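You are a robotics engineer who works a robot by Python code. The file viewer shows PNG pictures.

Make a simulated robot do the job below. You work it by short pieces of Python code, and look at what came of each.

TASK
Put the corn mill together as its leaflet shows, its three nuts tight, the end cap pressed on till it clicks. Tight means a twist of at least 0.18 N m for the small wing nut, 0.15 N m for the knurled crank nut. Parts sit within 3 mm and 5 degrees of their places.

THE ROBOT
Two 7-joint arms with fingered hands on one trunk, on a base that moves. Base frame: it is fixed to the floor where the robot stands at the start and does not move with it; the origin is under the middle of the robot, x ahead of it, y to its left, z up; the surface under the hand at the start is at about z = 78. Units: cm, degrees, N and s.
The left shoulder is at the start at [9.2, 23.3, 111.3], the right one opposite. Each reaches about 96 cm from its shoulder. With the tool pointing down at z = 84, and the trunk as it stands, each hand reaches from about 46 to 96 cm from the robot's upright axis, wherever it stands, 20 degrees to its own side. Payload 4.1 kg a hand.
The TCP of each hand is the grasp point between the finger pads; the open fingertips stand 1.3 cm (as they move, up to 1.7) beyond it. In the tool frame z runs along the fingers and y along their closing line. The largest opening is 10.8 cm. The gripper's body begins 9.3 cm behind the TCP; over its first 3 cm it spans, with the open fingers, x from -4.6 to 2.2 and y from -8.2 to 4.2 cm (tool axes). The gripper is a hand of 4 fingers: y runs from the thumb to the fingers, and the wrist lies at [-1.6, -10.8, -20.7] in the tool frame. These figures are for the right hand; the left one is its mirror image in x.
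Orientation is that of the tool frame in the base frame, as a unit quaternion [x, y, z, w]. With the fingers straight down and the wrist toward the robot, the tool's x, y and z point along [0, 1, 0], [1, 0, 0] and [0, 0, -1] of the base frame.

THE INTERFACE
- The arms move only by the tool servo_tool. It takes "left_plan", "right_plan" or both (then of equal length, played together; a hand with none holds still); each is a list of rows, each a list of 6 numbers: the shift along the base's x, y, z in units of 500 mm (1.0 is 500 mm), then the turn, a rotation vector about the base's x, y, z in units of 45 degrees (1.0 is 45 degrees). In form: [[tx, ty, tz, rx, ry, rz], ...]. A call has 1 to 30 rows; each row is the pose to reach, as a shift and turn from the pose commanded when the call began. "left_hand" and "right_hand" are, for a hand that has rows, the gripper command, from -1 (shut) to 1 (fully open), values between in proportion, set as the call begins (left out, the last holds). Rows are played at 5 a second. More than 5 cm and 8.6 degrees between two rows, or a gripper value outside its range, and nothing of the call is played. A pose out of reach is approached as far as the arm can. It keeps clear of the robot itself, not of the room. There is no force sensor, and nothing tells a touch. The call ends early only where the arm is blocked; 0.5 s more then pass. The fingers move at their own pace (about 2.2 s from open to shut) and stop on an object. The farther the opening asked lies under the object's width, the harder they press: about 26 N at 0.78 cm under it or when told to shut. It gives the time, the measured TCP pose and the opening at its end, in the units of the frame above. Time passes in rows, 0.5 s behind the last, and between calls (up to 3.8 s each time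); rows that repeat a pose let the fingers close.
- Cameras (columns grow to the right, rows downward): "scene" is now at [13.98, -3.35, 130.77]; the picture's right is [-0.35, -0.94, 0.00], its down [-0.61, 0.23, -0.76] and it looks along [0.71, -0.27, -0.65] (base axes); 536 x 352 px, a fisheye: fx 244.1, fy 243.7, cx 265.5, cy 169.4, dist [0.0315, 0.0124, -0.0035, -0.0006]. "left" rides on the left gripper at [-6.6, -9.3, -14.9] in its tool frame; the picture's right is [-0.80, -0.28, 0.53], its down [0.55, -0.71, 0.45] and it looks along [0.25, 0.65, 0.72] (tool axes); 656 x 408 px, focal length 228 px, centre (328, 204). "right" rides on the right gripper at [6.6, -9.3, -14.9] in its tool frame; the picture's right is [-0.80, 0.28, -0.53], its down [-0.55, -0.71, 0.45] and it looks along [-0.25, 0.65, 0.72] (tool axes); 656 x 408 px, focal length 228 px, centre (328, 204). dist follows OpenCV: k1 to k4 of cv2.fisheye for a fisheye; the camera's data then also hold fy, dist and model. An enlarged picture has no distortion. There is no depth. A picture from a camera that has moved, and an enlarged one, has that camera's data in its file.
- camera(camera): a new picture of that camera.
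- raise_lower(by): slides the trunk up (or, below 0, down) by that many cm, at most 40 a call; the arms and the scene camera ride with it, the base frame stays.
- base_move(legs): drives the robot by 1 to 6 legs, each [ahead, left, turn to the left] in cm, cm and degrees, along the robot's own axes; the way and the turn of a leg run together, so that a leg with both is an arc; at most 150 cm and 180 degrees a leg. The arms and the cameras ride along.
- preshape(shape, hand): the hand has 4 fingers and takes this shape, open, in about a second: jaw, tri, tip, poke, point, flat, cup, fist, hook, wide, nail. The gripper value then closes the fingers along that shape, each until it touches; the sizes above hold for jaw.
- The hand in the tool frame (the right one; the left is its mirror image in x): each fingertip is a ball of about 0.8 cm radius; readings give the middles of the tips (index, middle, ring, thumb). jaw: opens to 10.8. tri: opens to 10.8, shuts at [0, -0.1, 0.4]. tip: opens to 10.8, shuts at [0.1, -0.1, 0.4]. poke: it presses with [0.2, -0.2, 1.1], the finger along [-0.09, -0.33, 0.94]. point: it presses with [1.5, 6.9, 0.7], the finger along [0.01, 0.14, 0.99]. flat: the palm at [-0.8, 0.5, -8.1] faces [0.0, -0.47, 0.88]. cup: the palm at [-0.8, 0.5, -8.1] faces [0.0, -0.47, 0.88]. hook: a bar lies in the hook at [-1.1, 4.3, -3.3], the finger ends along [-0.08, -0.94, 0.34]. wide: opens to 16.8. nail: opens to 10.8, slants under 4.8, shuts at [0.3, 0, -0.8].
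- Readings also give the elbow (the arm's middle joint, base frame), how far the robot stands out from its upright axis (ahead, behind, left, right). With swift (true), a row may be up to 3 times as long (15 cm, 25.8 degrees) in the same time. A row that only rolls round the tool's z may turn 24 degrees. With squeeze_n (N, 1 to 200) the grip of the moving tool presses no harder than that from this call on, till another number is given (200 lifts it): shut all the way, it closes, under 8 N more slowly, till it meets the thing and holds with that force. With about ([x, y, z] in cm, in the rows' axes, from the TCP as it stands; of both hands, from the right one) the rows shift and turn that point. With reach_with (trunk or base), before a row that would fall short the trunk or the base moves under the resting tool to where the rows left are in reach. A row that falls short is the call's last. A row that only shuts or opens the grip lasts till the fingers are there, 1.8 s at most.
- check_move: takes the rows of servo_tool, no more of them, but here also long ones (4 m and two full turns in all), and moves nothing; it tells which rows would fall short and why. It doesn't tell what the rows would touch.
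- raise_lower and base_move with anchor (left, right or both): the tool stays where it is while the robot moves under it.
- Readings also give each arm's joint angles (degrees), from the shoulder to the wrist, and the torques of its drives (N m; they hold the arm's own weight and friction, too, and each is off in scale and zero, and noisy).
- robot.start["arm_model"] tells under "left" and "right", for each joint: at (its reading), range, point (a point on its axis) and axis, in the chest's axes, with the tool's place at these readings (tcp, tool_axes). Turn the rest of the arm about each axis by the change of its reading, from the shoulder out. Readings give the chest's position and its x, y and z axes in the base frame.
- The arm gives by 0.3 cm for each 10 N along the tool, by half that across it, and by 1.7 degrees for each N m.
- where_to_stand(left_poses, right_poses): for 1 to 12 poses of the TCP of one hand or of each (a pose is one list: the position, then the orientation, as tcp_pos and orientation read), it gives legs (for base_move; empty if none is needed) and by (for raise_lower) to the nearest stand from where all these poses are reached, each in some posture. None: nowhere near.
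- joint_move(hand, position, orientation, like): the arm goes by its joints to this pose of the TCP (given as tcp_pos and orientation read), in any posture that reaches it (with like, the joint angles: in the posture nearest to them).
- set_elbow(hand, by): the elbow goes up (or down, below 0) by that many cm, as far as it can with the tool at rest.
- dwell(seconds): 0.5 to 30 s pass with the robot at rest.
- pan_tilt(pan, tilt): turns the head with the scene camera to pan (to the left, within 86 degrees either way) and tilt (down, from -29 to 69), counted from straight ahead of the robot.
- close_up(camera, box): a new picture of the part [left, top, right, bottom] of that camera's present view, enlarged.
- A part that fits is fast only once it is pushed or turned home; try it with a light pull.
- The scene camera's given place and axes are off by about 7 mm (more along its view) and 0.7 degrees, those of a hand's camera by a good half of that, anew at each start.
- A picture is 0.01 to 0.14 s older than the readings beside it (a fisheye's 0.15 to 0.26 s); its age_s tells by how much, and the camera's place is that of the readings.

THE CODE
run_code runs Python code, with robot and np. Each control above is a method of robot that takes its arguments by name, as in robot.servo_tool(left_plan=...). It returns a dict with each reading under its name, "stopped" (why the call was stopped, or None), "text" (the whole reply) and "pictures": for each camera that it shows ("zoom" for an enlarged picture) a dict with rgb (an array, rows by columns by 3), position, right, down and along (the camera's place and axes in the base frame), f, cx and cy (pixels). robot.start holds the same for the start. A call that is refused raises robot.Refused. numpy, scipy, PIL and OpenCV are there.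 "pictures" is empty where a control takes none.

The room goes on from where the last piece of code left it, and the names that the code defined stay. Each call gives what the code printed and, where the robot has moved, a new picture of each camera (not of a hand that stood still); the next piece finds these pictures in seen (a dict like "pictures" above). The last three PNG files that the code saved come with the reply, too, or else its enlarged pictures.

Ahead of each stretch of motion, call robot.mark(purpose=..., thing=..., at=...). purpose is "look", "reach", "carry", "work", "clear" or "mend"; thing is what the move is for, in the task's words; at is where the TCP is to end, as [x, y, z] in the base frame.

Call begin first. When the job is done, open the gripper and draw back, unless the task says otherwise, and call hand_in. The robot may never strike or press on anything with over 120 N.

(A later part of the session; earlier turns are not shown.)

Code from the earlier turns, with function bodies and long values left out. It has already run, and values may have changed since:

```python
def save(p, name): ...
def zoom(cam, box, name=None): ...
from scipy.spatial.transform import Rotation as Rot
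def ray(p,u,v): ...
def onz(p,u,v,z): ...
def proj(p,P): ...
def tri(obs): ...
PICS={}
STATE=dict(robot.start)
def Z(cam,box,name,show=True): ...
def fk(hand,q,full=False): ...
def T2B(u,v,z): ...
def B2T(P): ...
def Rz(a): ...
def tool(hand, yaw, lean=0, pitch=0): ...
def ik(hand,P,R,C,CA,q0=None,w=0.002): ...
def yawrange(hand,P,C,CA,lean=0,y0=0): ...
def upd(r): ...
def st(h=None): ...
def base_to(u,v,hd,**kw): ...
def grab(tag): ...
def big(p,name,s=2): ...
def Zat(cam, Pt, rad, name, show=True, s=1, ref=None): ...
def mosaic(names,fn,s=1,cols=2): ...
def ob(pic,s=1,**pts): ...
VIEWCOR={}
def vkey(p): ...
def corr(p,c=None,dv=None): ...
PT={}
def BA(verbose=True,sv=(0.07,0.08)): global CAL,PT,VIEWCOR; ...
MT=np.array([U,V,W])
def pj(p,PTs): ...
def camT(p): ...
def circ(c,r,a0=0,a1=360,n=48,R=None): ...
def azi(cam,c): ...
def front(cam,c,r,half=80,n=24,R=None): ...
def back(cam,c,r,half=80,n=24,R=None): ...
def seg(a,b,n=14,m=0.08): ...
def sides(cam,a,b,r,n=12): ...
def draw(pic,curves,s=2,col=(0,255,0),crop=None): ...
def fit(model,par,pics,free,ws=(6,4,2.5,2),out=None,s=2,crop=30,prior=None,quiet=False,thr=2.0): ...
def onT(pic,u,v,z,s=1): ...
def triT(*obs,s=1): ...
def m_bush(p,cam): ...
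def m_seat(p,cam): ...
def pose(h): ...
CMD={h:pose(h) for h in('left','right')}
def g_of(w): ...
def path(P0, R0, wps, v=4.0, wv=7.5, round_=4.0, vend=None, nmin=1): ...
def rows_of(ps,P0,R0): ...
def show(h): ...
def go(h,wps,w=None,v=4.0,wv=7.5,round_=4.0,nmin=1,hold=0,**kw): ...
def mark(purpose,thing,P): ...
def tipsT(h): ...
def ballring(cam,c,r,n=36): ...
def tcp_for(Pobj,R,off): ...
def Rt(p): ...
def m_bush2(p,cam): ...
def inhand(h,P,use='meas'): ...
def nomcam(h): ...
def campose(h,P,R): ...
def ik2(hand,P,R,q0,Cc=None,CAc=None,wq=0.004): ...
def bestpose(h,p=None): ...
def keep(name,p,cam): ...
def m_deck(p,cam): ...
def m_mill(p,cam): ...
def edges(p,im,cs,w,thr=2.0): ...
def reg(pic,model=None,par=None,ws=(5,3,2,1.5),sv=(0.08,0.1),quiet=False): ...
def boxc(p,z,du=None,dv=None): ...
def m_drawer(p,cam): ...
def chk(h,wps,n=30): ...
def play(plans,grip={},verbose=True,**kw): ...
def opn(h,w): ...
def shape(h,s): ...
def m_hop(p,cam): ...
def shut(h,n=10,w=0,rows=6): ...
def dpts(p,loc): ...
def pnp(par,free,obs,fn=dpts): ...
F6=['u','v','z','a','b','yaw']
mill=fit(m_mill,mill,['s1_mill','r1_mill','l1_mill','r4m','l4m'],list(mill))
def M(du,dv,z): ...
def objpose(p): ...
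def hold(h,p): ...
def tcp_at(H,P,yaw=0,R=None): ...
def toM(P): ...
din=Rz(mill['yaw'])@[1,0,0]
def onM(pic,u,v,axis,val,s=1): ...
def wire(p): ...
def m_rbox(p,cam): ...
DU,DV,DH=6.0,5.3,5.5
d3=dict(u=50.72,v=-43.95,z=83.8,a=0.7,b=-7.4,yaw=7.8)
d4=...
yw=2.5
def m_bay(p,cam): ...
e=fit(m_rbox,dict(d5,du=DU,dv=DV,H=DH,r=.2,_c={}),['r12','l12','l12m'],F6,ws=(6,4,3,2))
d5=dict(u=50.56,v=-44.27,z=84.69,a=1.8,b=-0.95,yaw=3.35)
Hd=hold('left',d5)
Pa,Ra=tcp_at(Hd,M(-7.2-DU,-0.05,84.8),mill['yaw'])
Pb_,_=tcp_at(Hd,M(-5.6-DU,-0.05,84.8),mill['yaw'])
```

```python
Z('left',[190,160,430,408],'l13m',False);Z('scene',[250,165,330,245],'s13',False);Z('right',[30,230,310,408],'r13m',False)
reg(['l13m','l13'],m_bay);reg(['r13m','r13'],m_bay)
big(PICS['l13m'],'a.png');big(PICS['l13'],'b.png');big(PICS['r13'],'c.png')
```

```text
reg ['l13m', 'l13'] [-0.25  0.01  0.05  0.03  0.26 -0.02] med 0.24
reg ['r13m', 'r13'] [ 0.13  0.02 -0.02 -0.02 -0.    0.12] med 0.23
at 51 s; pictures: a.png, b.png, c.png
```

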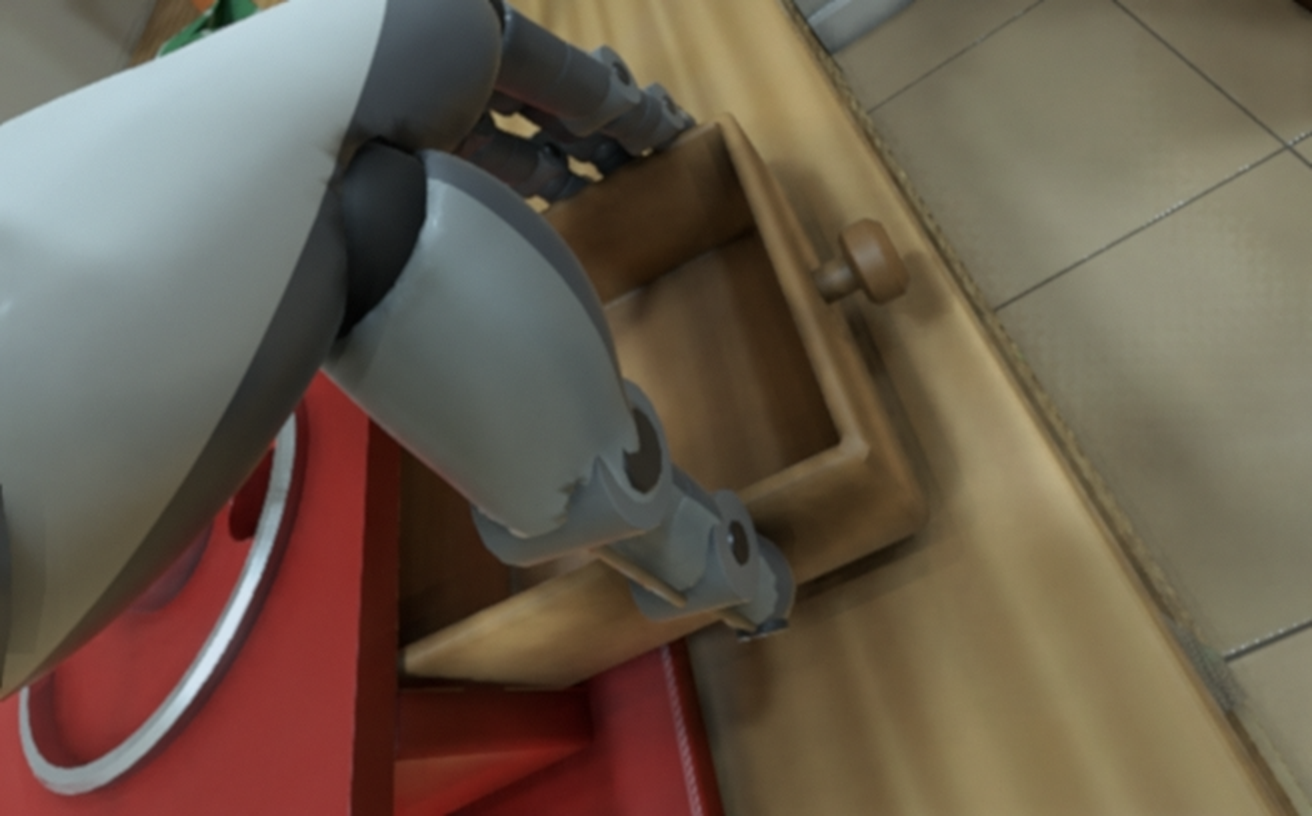

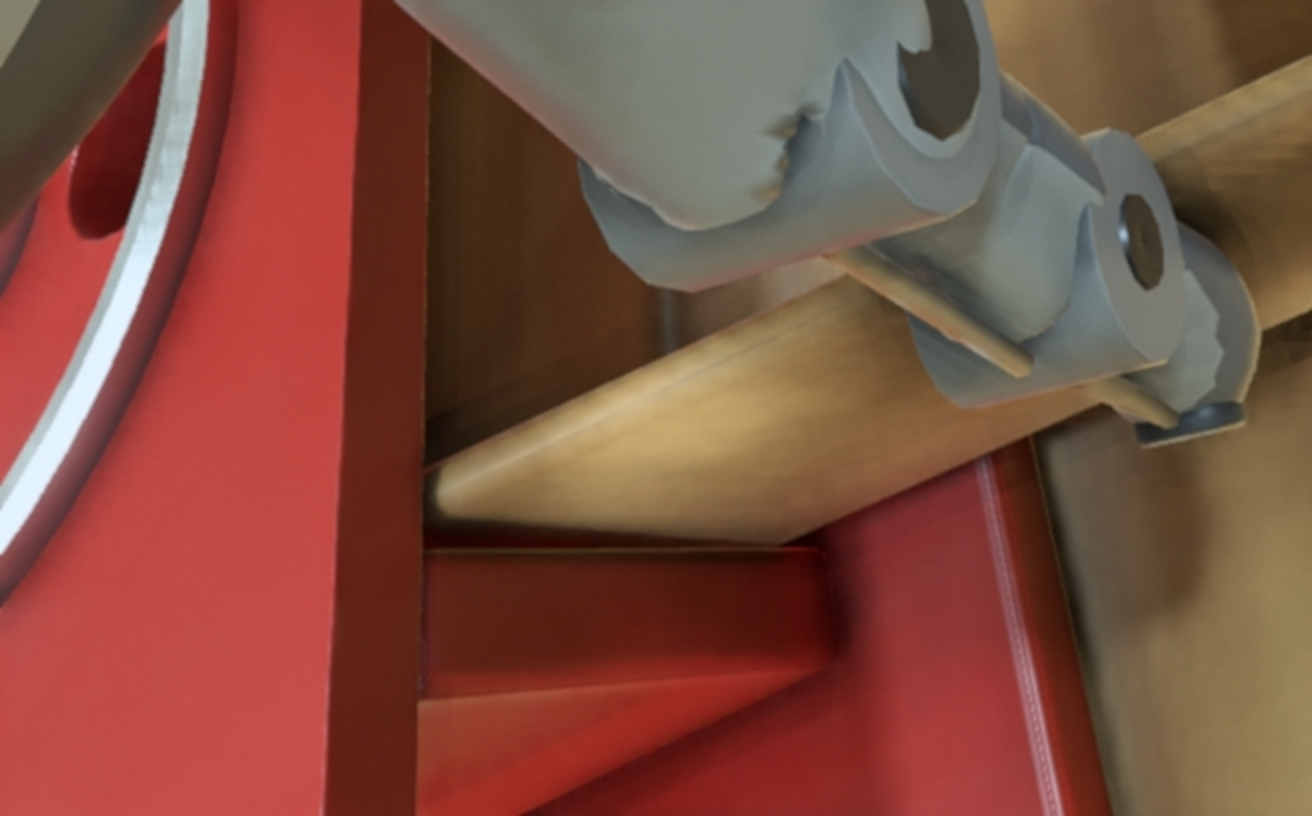

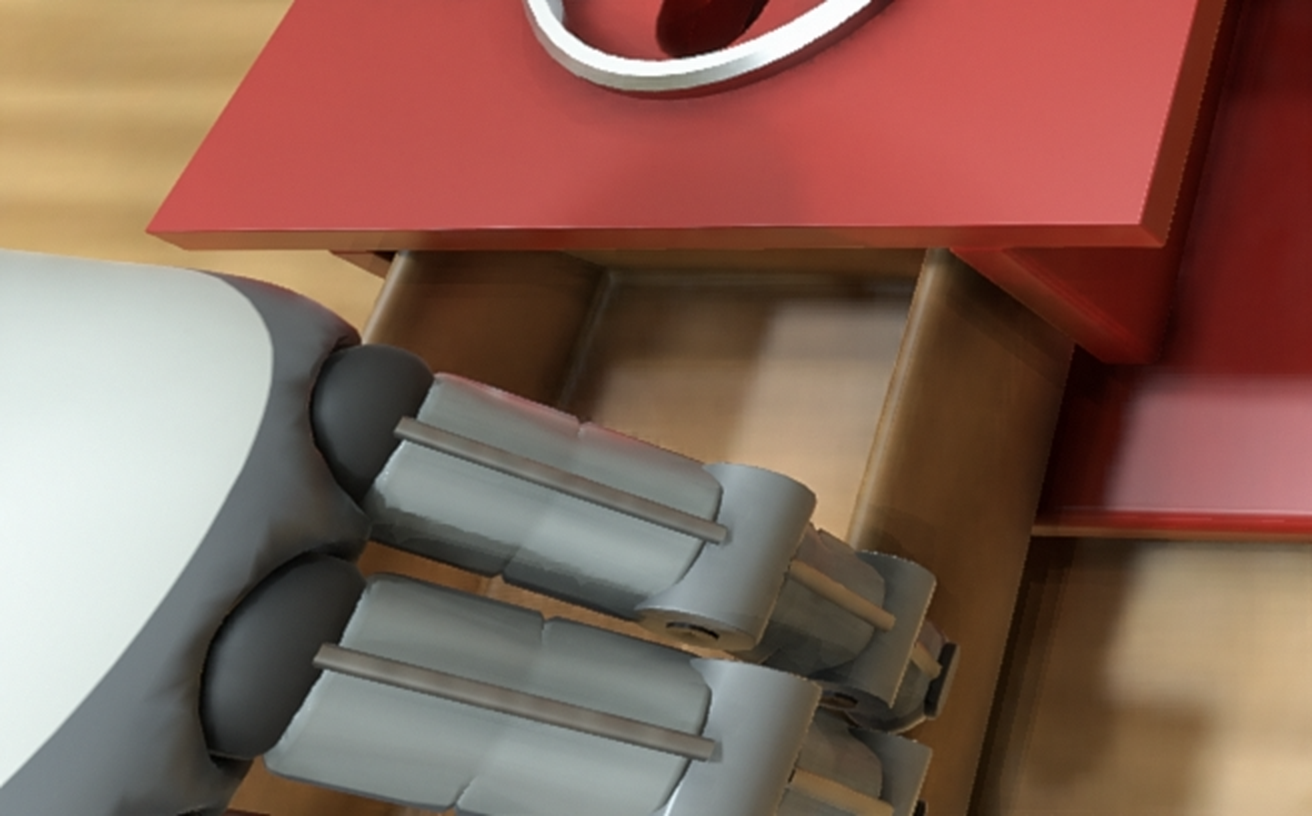

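```python
VIEWCOR[vkey(PICS['l13m'])]=np.zeros(6);reg(['l13m','l13'],m_bay,sv=(.06,.05))
big(PICS['s13'],'a.png')
def m_in(p,cam):
    L=lambda a,b:dpts(p,seg(a,b,14))
    if cam[1]<-60: return [L([1,-DV+.05,-DH+.08],[4.5,-DV+.05,-DH+.08]),L([2.5,DV-.12,-.02],[4.3,DV-.12,-.02]),L([1,-DV+.38,-.1],[4.5,-DV+.38,-.1])]
    return [L([-5.5,DV-.06,-DH+.06],[4,DV-.06,-DH+.06]),L([1,DV-.36,-.03],[4.5,DV-.36,-.03]),L([-5.8,-DV+.05,-.05],[-2,-DV+.05,-.05]),L([-5.63,-4,-.05],[-5.63,4.5,-.05])]
d6=pnp(dict(d5),F6,[('l13m',[-5.92,-5.2,-.05],(729,113),2),('l13m',[-5.92,5.2,-.05],(868,452),2),('l13m',[-5.92,5.2,-5.45],(928,520),2),('r13',[5.6,4.9,-5.1],(608,271),2)])
e=fit(m_in,d6,['l13m','r13'],F6,ws=(8,5,3,2),out='b.png',s=1,crop=60)
for d in(d6,e):
  for loc in([1,1,0],[1,-1,0],[1,1,-1],[1,-1,-1],[-1,1,-1]): print(loc,toM(dpts(d,[np.array(loc)*[DU,DV,DH]])[0]))
```

```text
reg ['l13m', 'l13'] [-0.12  0.01 -0.03 -0.01  0.    0.01] med 0.25
{'u': 51.87, 'v': -43.82, 'z': 84.36, 'a': 3.12, 'b': -6.78, 'yaw': 0.88} res [-1.7 -0.8  0.8 -1.2  2.9  1.4  0.9 -1.7]
{'u': 51.94, 'v': -43.83, 'z': 84.54, 'a': 2.76, 'b': -8.6, 'yaw': 0.01} med px 0.33
[1, 1, 0] [-5.9   5.19 85.35]
[1, -1, 0] [-5.85 -5.39 84.8 ]
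[1, 1, -1] [-5.25  5.48 79.9 ]
[1, -1, -1] [-5.19 -5.1  79.34]
[-1, 1, -1] [-17.16   5.5   78.47]
[1, 1, 0] [-5.78  5.1  85.69]
[1, -1, 0] [-5.88 -5.49 85.19]
[1, 1, -1] [-4.95  5.35 80.26]
[1, -1, -1] [-5.05 -5.24 79.76]
[-1, 1, -1] [-16.82   5.54  78.47]
at 51 s; pictures: a.png, b.png
```

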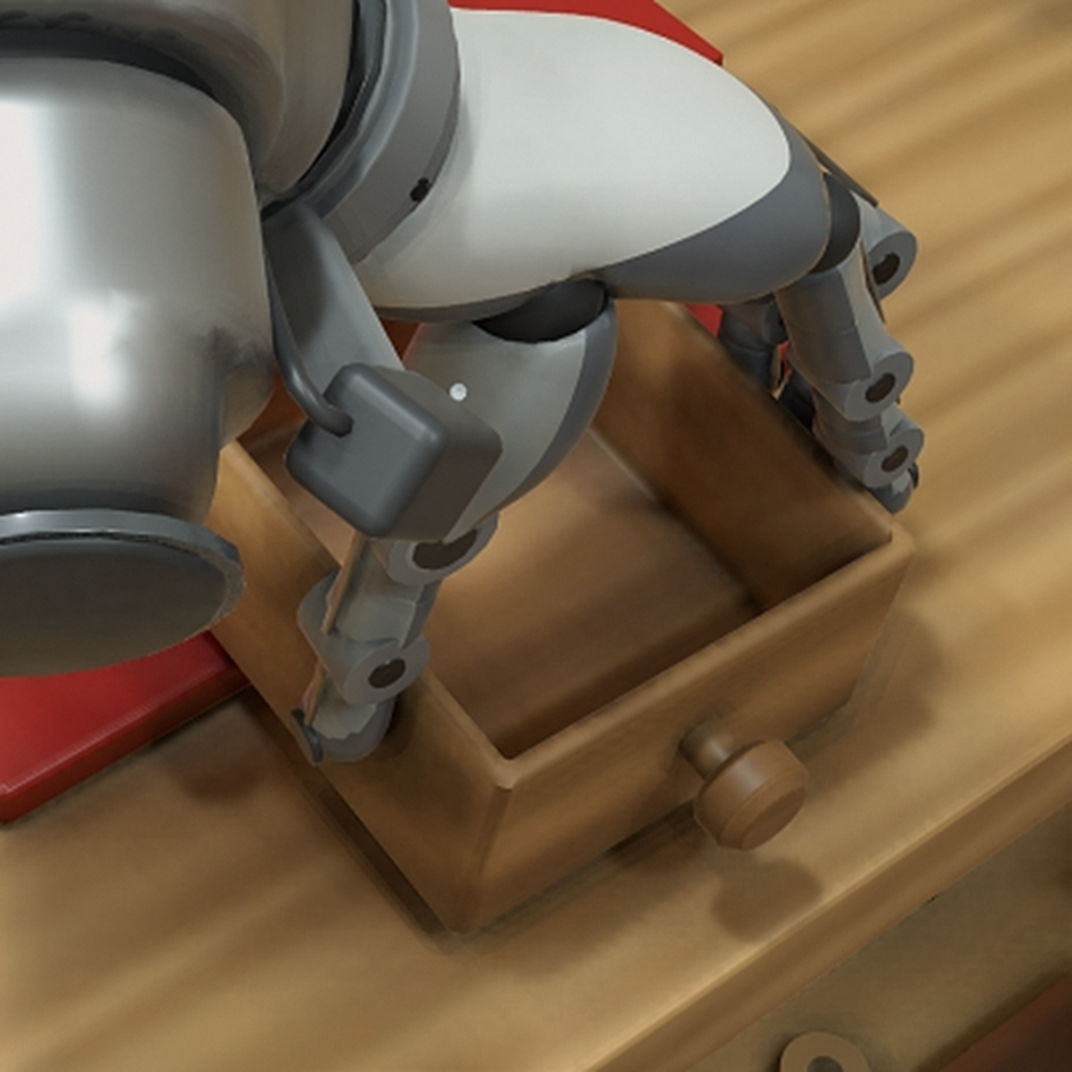

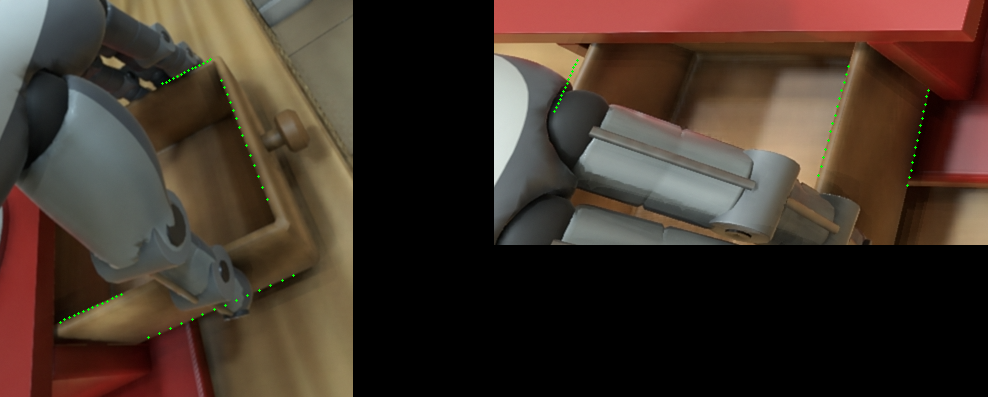

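```python
d6=dict(u=51.9,v=-43.82,z=84.4,a=2.6,b=-7.0,yaw=0.6)
Hd=hold('left',d6)
Pa,Ra=tcp_at(Hd,M(-5.6-DU,-0.0,84.78),mill['yaw']);Pb_,_=tcp_at(Hd,M(-2.3-DU,-0.0,84.78),mill['yaw']);print(Pa-CMD['left'][0],Pb_,Ra.T@MT.T)
mark('mend','drawer',Pb_)
go('left',[(Pa,Ra),(Pb_,Ra)],v=.9,wv=2.5,round_=.3)
Z('left',[190,130,450,408],'l14',False);Z('scene',[240,160,330,245],'s14',False);Z('right',[30,230,310,408],'r14',False);mosaic(['l14','r14','s14'],'a.png')
```

```text
[0.06 0.03 0.76] [ 52.16 -43.55  83.82] [[ 0.99  0.01 -0.16]
 [ 0.02 -1.    0.08]
 [-0.16 -0.08 -0.98]]
left t 53.5 T [ 52.27 -43.71  83.93] err [ 0.11 -0.16  0.11] [-0.18  0.06 -0.03] w 10.17 tips [[-0.95, 5.9, 0.4], [0.89, 5.68, 0.54], [2.68, 5.68, 0.05], [0.62, -6.06, 0.14]] q [75.2, 18.4, -72.2, 101.4, 67.0, -50.5, 27.6]
at 54 s; pictures: scene, left, a.png
```

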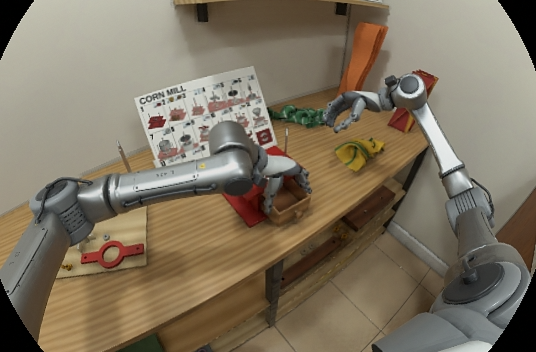

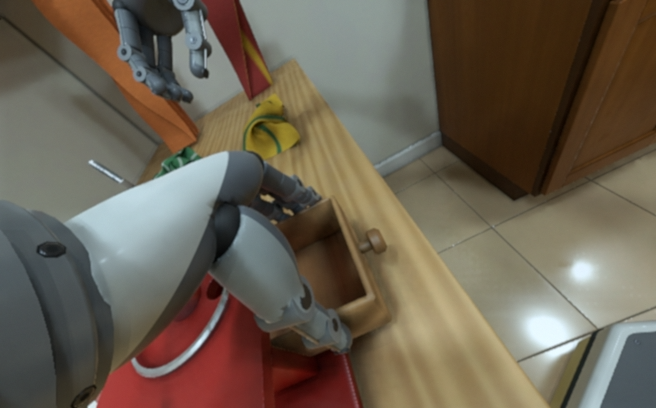

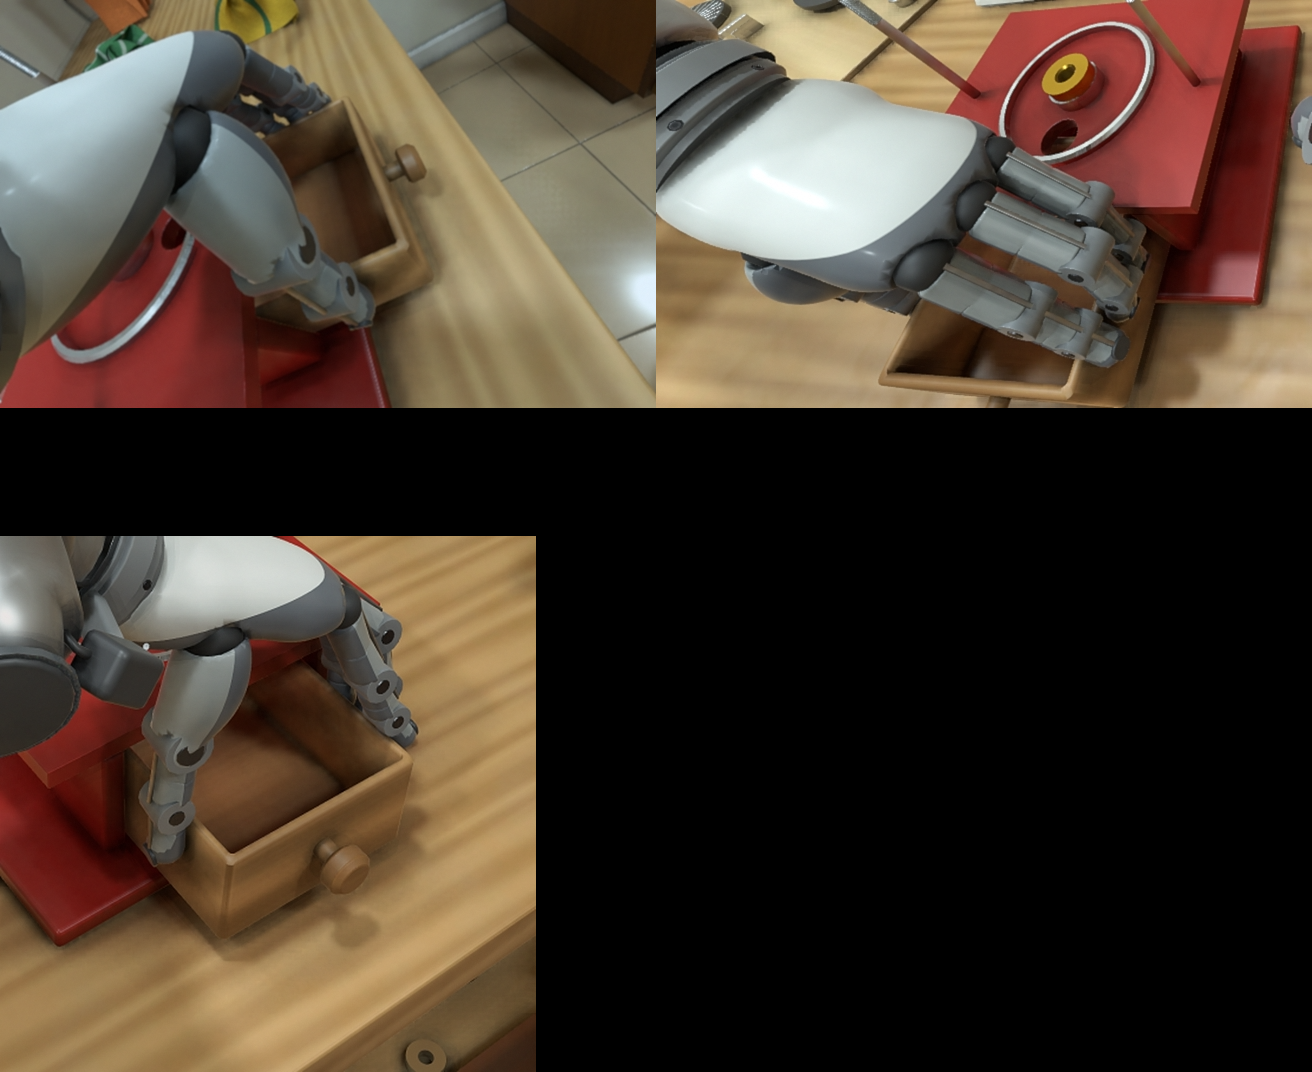

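```python
p=Z('right',[298,178,340,216],'lfa',False);big(p,'a.png')
p=Z('right',[268,176,310,218],'lfb',False);big(p,'b.png')
```

```text
at 54 s; pictures: a.png, b.png
```

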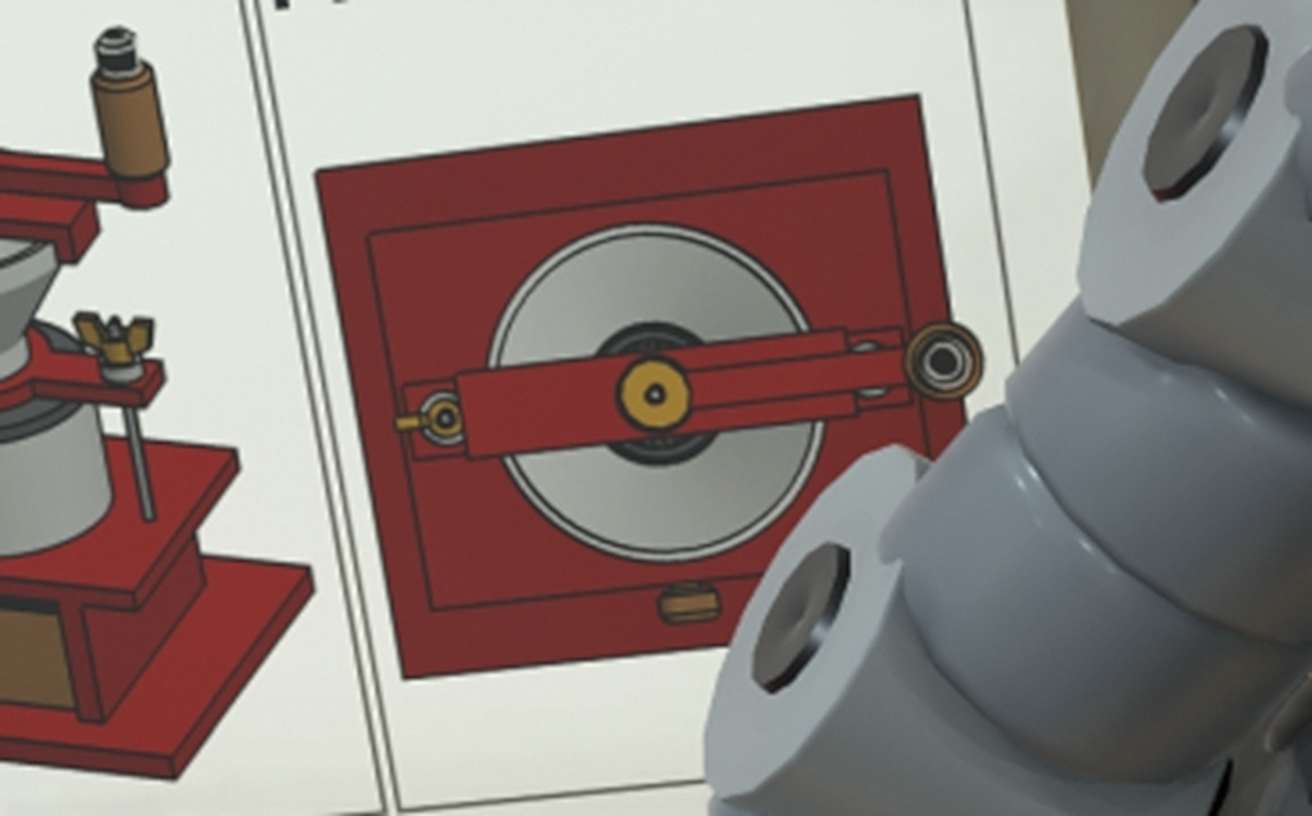

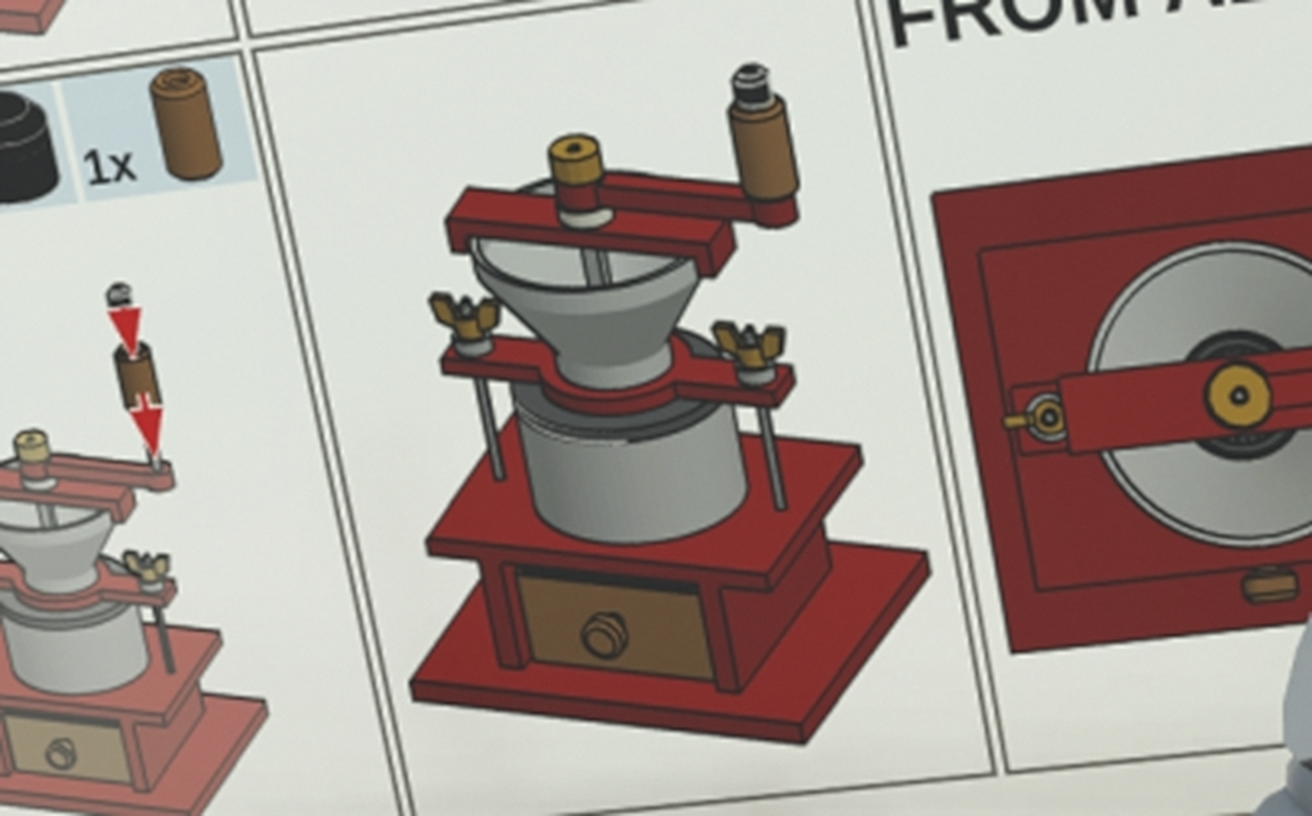

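```python
Rd2=tool('left',-90+mill['yaw'])
mark('clear','drawer',M(-20.8,0,83))
play({'left':[CMD['left']]*2},{'left':12.8})
ring=np.array(STATE['left_fingertips'][2]);print(ring)
kz=82.0
A=tcp_for(M(-18.4,0,kz),Rd2,ring);B=tcp_for(M(-9.2,0,kz),Rd2,ring)
go('left',[(M(-21.2,0.2,83.0),Rd2),(A,Rd2)],v=3,round_=2.5)
Z('scene',[240,160,330,245],'s15',False);Z('right',[60,270,300,408],'r15',False)
mosaic([draw(n,[ballring(camT(corr(n)),t,0.8) for t in tipsT('left')[:3]]+[circ(M(-16.5,0,kz),.8,R=Rot.from_euler('y',90,degrees=True).as_matrix())],1) for n in('s15','r15')],'a.png')
```

```text
left t 55.1 T [ 52.2  -43.56  83.94] err [ 0.04 -0.01  0.12] [-0.15 -0.05  0.09] w 12.8 tips [[-0.9, 7.19, -0.18], [1.0, 7.21, -0.08], [2.83, 7.15, -0.58], [0.86, -7.16, -0.37]] q [75.4, 18.4, -72.3, 101.3, 67.0, -50.7, 27.7]
[ 2.83  7.15 -0.58]
left t 57.1 T [ 42.34 -36.69  81.54] err [-0.01  0.05  0.12] [-0.22 -0.04 -0.19] w 12.79 tips [[-0.9, 7.19, -0.18], [1.0, 7.21, -0.08], [2.83, 7.15, -0.58], [0.86, -7.16, -0.37]] q [72.4, 19.5, -80.5, 123.5, 44.5, -64.8, 48.3]
at 57 s; pictures: scene, left, a.png
```

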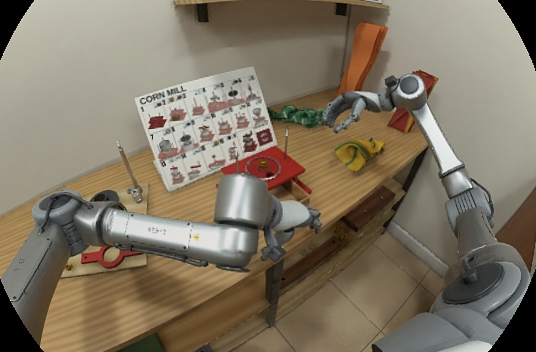

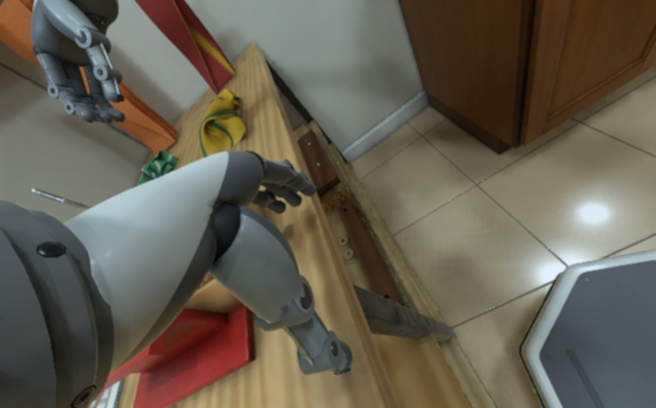

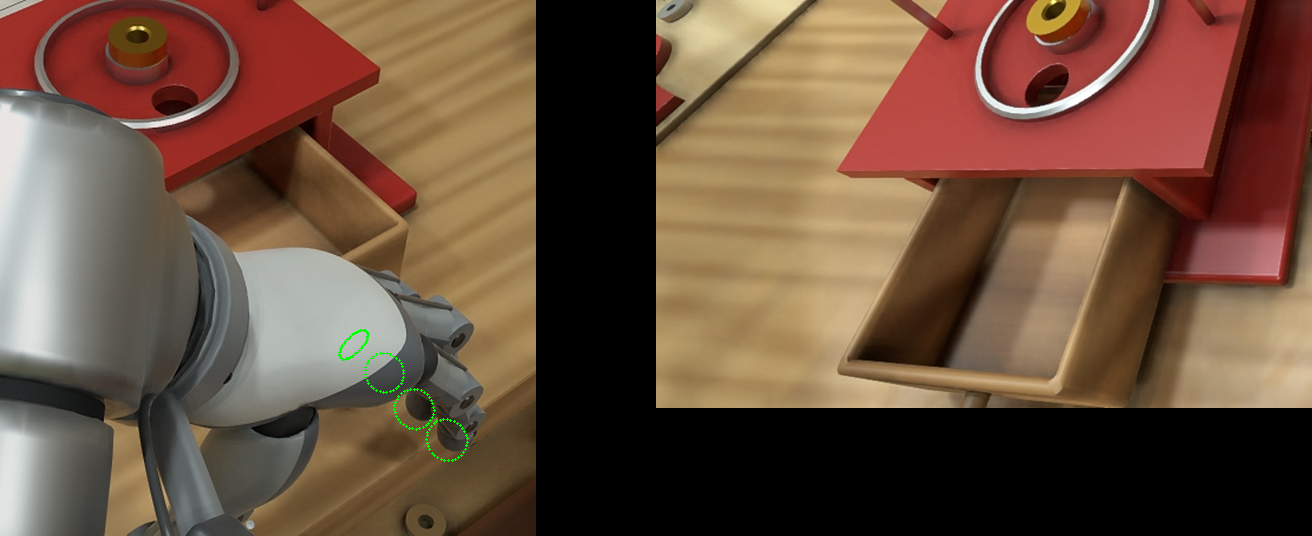

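```python
mark('work','drawer',B)
go('left',[(B,Rd2)],v=1.6)
Z('scene',[240,160,330,245],'s16',False);Z('right',[60,270,300,408],'r16',False);Z('left',[190,130,450,408],'l16',False);mosaic(['s16','r16','l16'],'a.png');print(toM(tipsT('left')[2]))
```

```text
left t 59.1 T [ 51.39 -36.56  81.54] err [-0.17  0.03  0.12] [-0.11 -0.02 -0.3 ] w 12.79 tips [[-0.9, 7.19, -0.18], [1.0, 7.21, -0.08], [2.72, 7.23, -0.57], [0.86, -7.16, -0.37]] q [74.7, 25.5, -78.6, 114.6, 54.9, -55.8, 35.5]
[-9.51 -0.06 82.13]
at 59 s; pictures: scene, left, a.png
```

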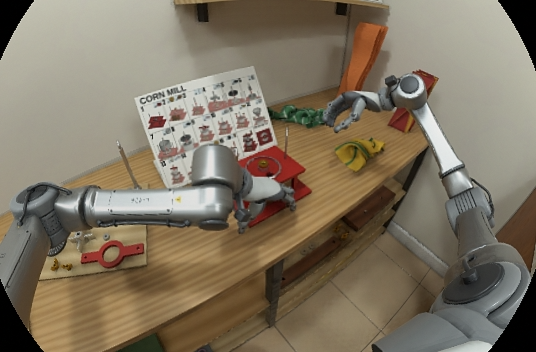

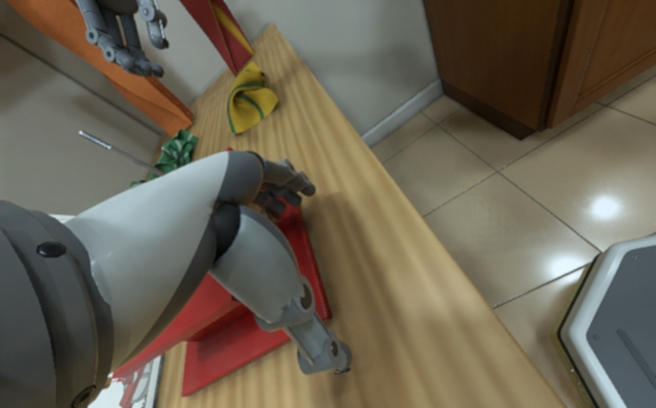

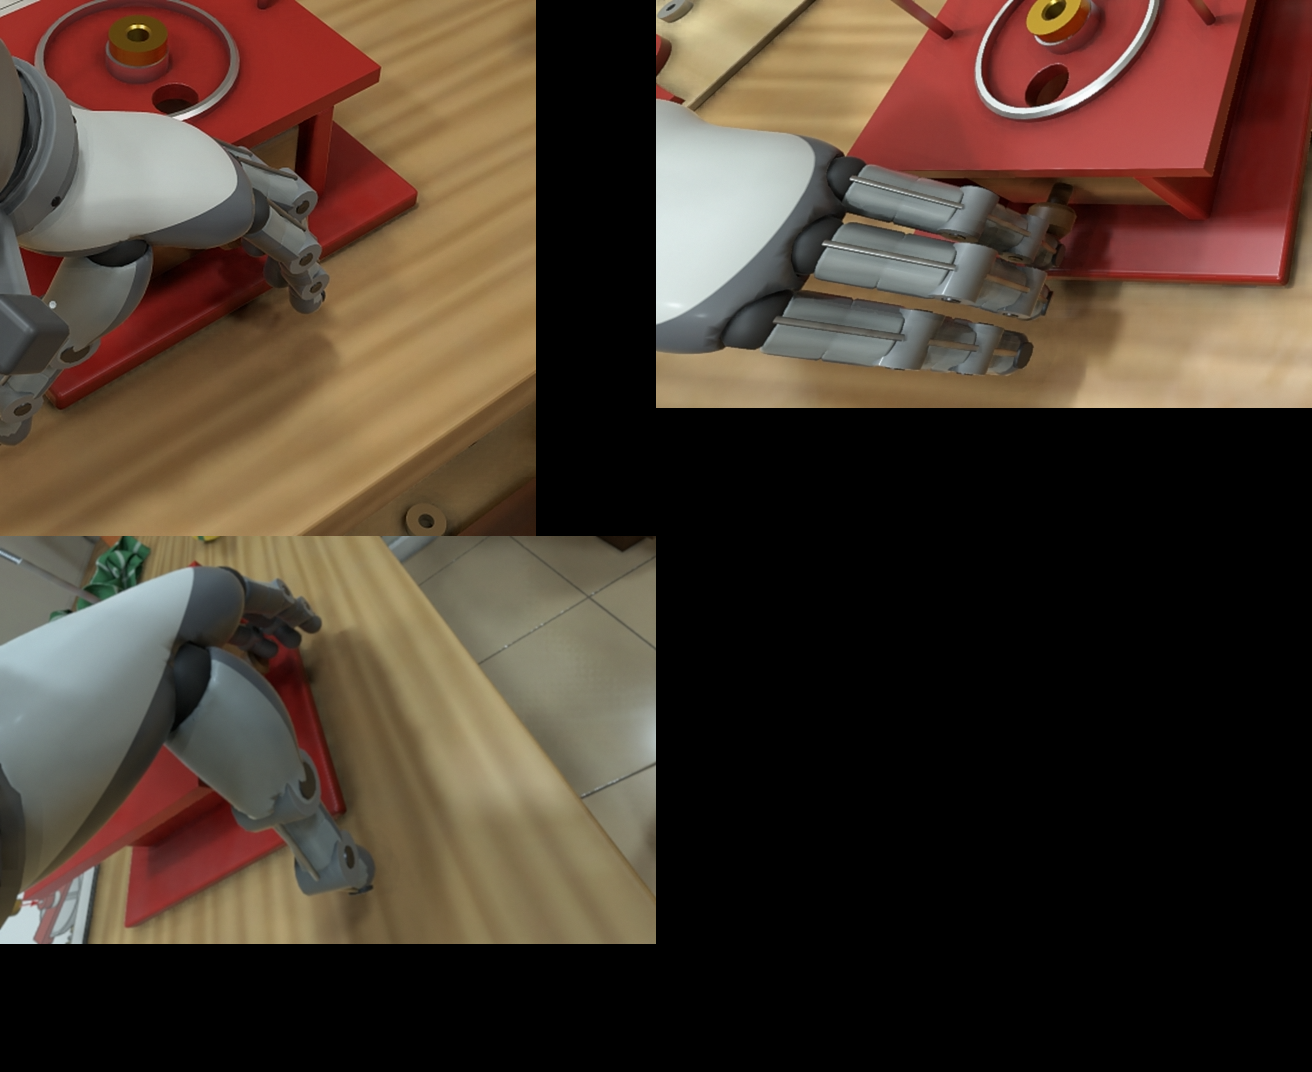

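```python
Z('right',[30,230,310,408],'r16m',False);reg('r16m');Z('right',[180,315,260,365],'r16',False);Z('scene',[262,172,302,212],'s16',False);reg('s16')
cs=[seg(M(x,-5.3,79.22),M(x,5.3,79.22),40,0) for x in(-7,-6.25)]+[seg(M(-6.25,-5.3,79.22),M(-6.25,-5.3,84.7),20,0)]
mosaic([draw(n,cs,2) for n in('r16','s16')],'a.png',cols=1)
```

```text
reg ['r16m'] [ 0.11  0.   -0.02  0.08  0.    0.02] med 0.23
reg ['s16'] [ 0.02 -0.01 -0.01  0.05  0.03  0.02] med 0.27
at 59 s; pictures: none, as the robot has not moved
```

View /workdir/runs/start0/a.png

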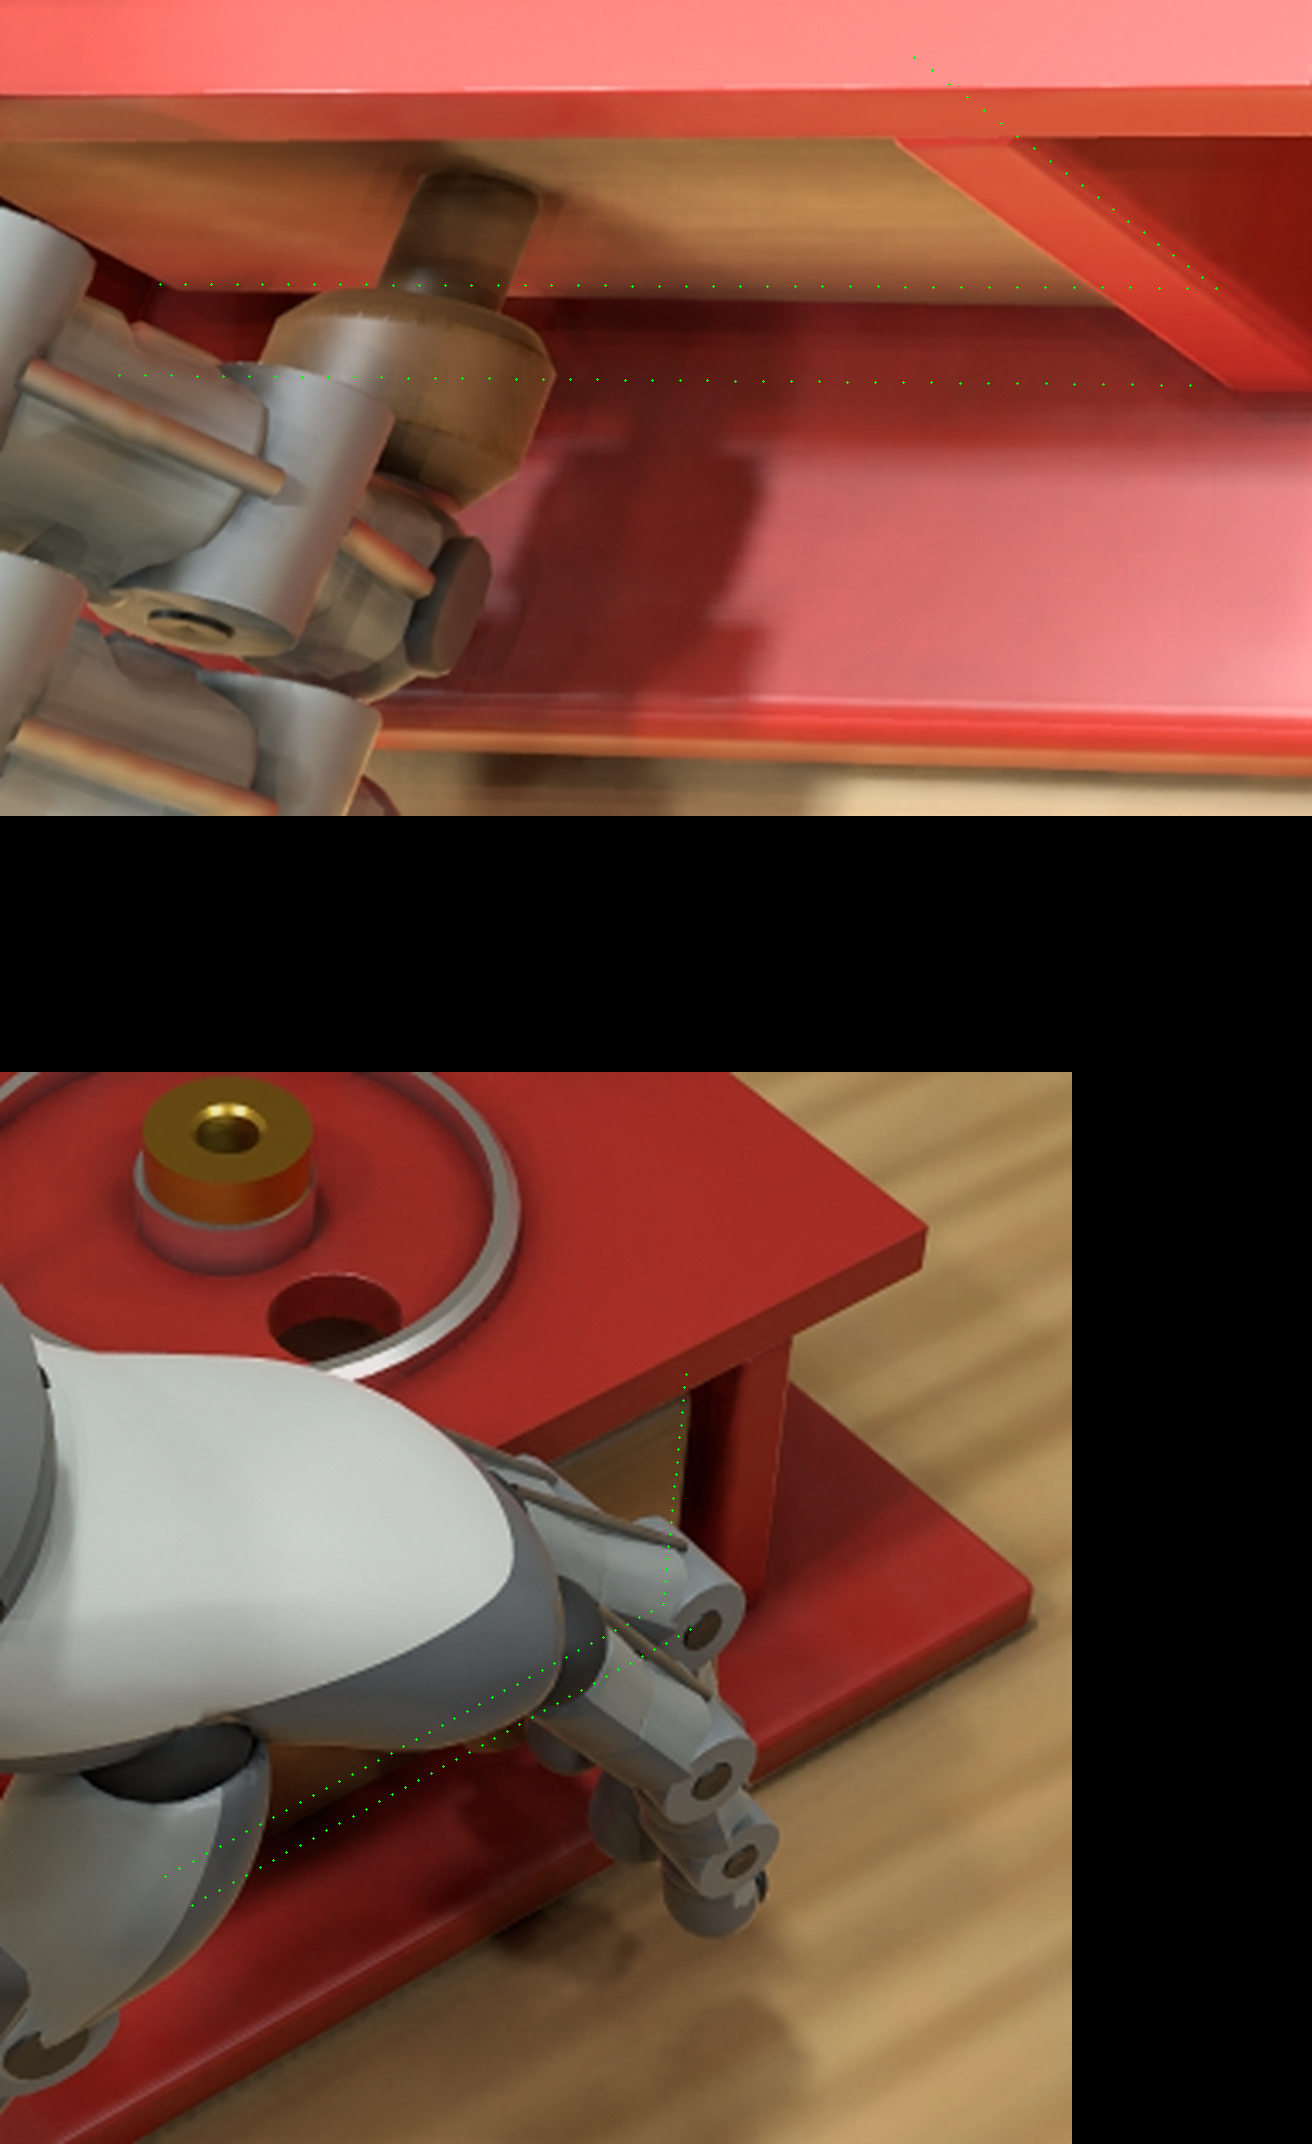

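```python
go('left',[(B+0.35*din,Rd2)],v=.3)
Z('right',[30,230,310,408],'r17m',False);reg('r17m');Z('right',[180,315,260,365],'r17',False)
mosaic([draw('r17',cs,2)],'a.png',cols=1);print(toM(tipsT('left')[2]))
```

```text
left t 60.2 T [ 51.94 -36.6   81.61] err [ 0.04 -0.02  0.19] [-0.11 -0.02 -0.3 ] w 12.79 tips [[-0.9, 7.19, -0.18], [1.0, 7.21, -0.08], [2.72, 7.27, -0.49], [0.86, -7.16, -0.37]] q [74.8, 25.6, -78.6, 114.3, 55.4, -55.4, 34.9]
reg ['r17m'] [ 0.12  0.   -0.01  0.09 -0.01  0.03] med 0.24
[-8.96 -0.15 82.12]
at 60 s; pictures: scene, a.png
```

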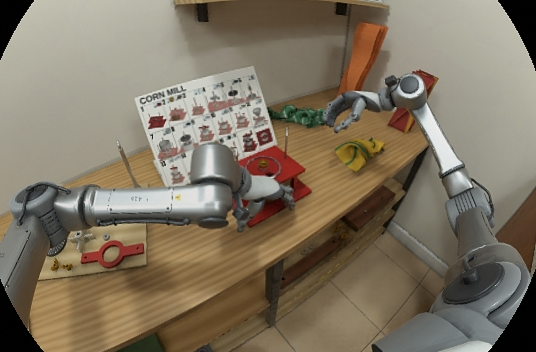

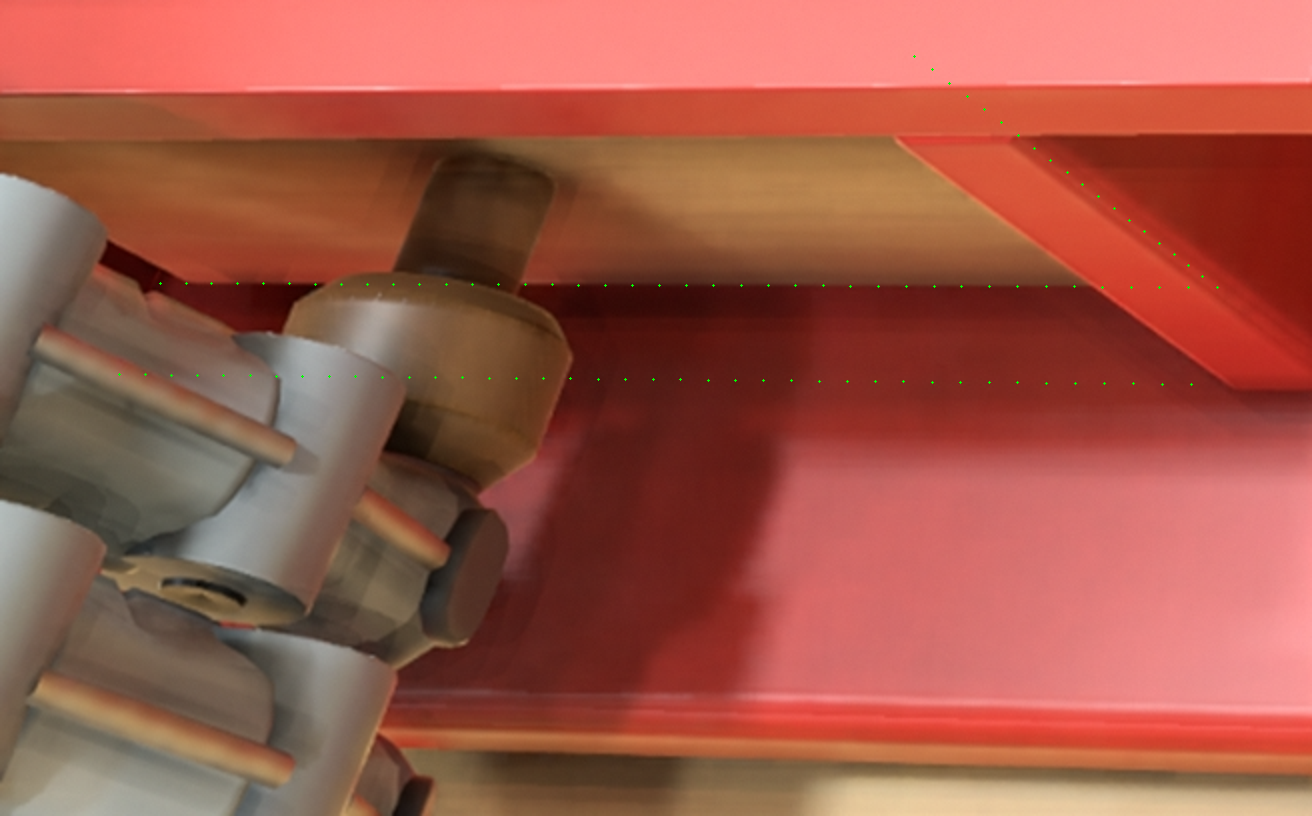

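```python
def sq(p,z,hw):
    return dpts(dict(p,z=p.get('z0',80.)),[[i*hw,j*hw,z-p.get('z0',80.)] for i,j in((-1,1),(-1,-1),(1,-1),(1,1))])
def vis_edges(p,cam,z0,z1,hw,n=14):
    A=sq(p,z0,hw);B=sq(p,z1,hw);c=A.mean(0);far=np.argmax(((A-c)[:,:2]*(c-cam)[:2]).sum(1));key=tuple(cam.round(1));far=p['_c'].setdefault(key,far)
    return [seg(A[i],B[i],n) for i in range(4) if i!=far]
def m_sp(p,cam): return vis_edges(p,cam,81.5,94.5,p['hw'],20)
Zat('right',[83.8,-9.8,89],11,'r_sp',False)
print(PT['sptip'],triT(('r0_sp',268,695-408),('l1_sp',352,205),('l0_sp',492,235)))
for n in('r0_sp','l1_sp','s0_b3','r_sp'): print(n,azi(camT(corr(n)),[83.8,-9.8]))
for y0 in(-25,-10,5):
    sp=fit(m_sp,dict(u=83.9,v=-9.9,z0=80.,yaw=y0,hw=.42,a=0,b=0,_c={}),['r0_sp','l1_sp','s0_b3','r_sp','l0_sp'],['u','v','yaw','hw','a','b'],ws=(7,5,3,2),out='a%d.png'%abs(y0),s=1,crop=70)
```

```text
[ 83.84 -10.09  98.06] (array([83.91, -9.98, 80.72]), [0.11, 0.09, 0.02])
r0_sp -173.3313393428292
l1_sp -163.27587091415896
s0_b3 170.20861036571367
r_sp -121.72522796608818
{'u': 84.01, 'v': -10.15, 'yaw': -17.12, 'hw': 0.44, 'a': -0.17, 'b': -0.29} med px 0.35
{'u': 83.98, 'v': -10.15, 'yaw': -16.89, 'hw': 0.45, 'a': -0.16, 'b': 0.06} med px 0.49
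{'u': 83.95, 'v': -10.14, 'yaw': -14.81, 'hw': 0.44, 'a': -0.21, 'b': 0.33} med px 0.5
at 60 s; pictures: a25.png, a10.png, a5.png
```

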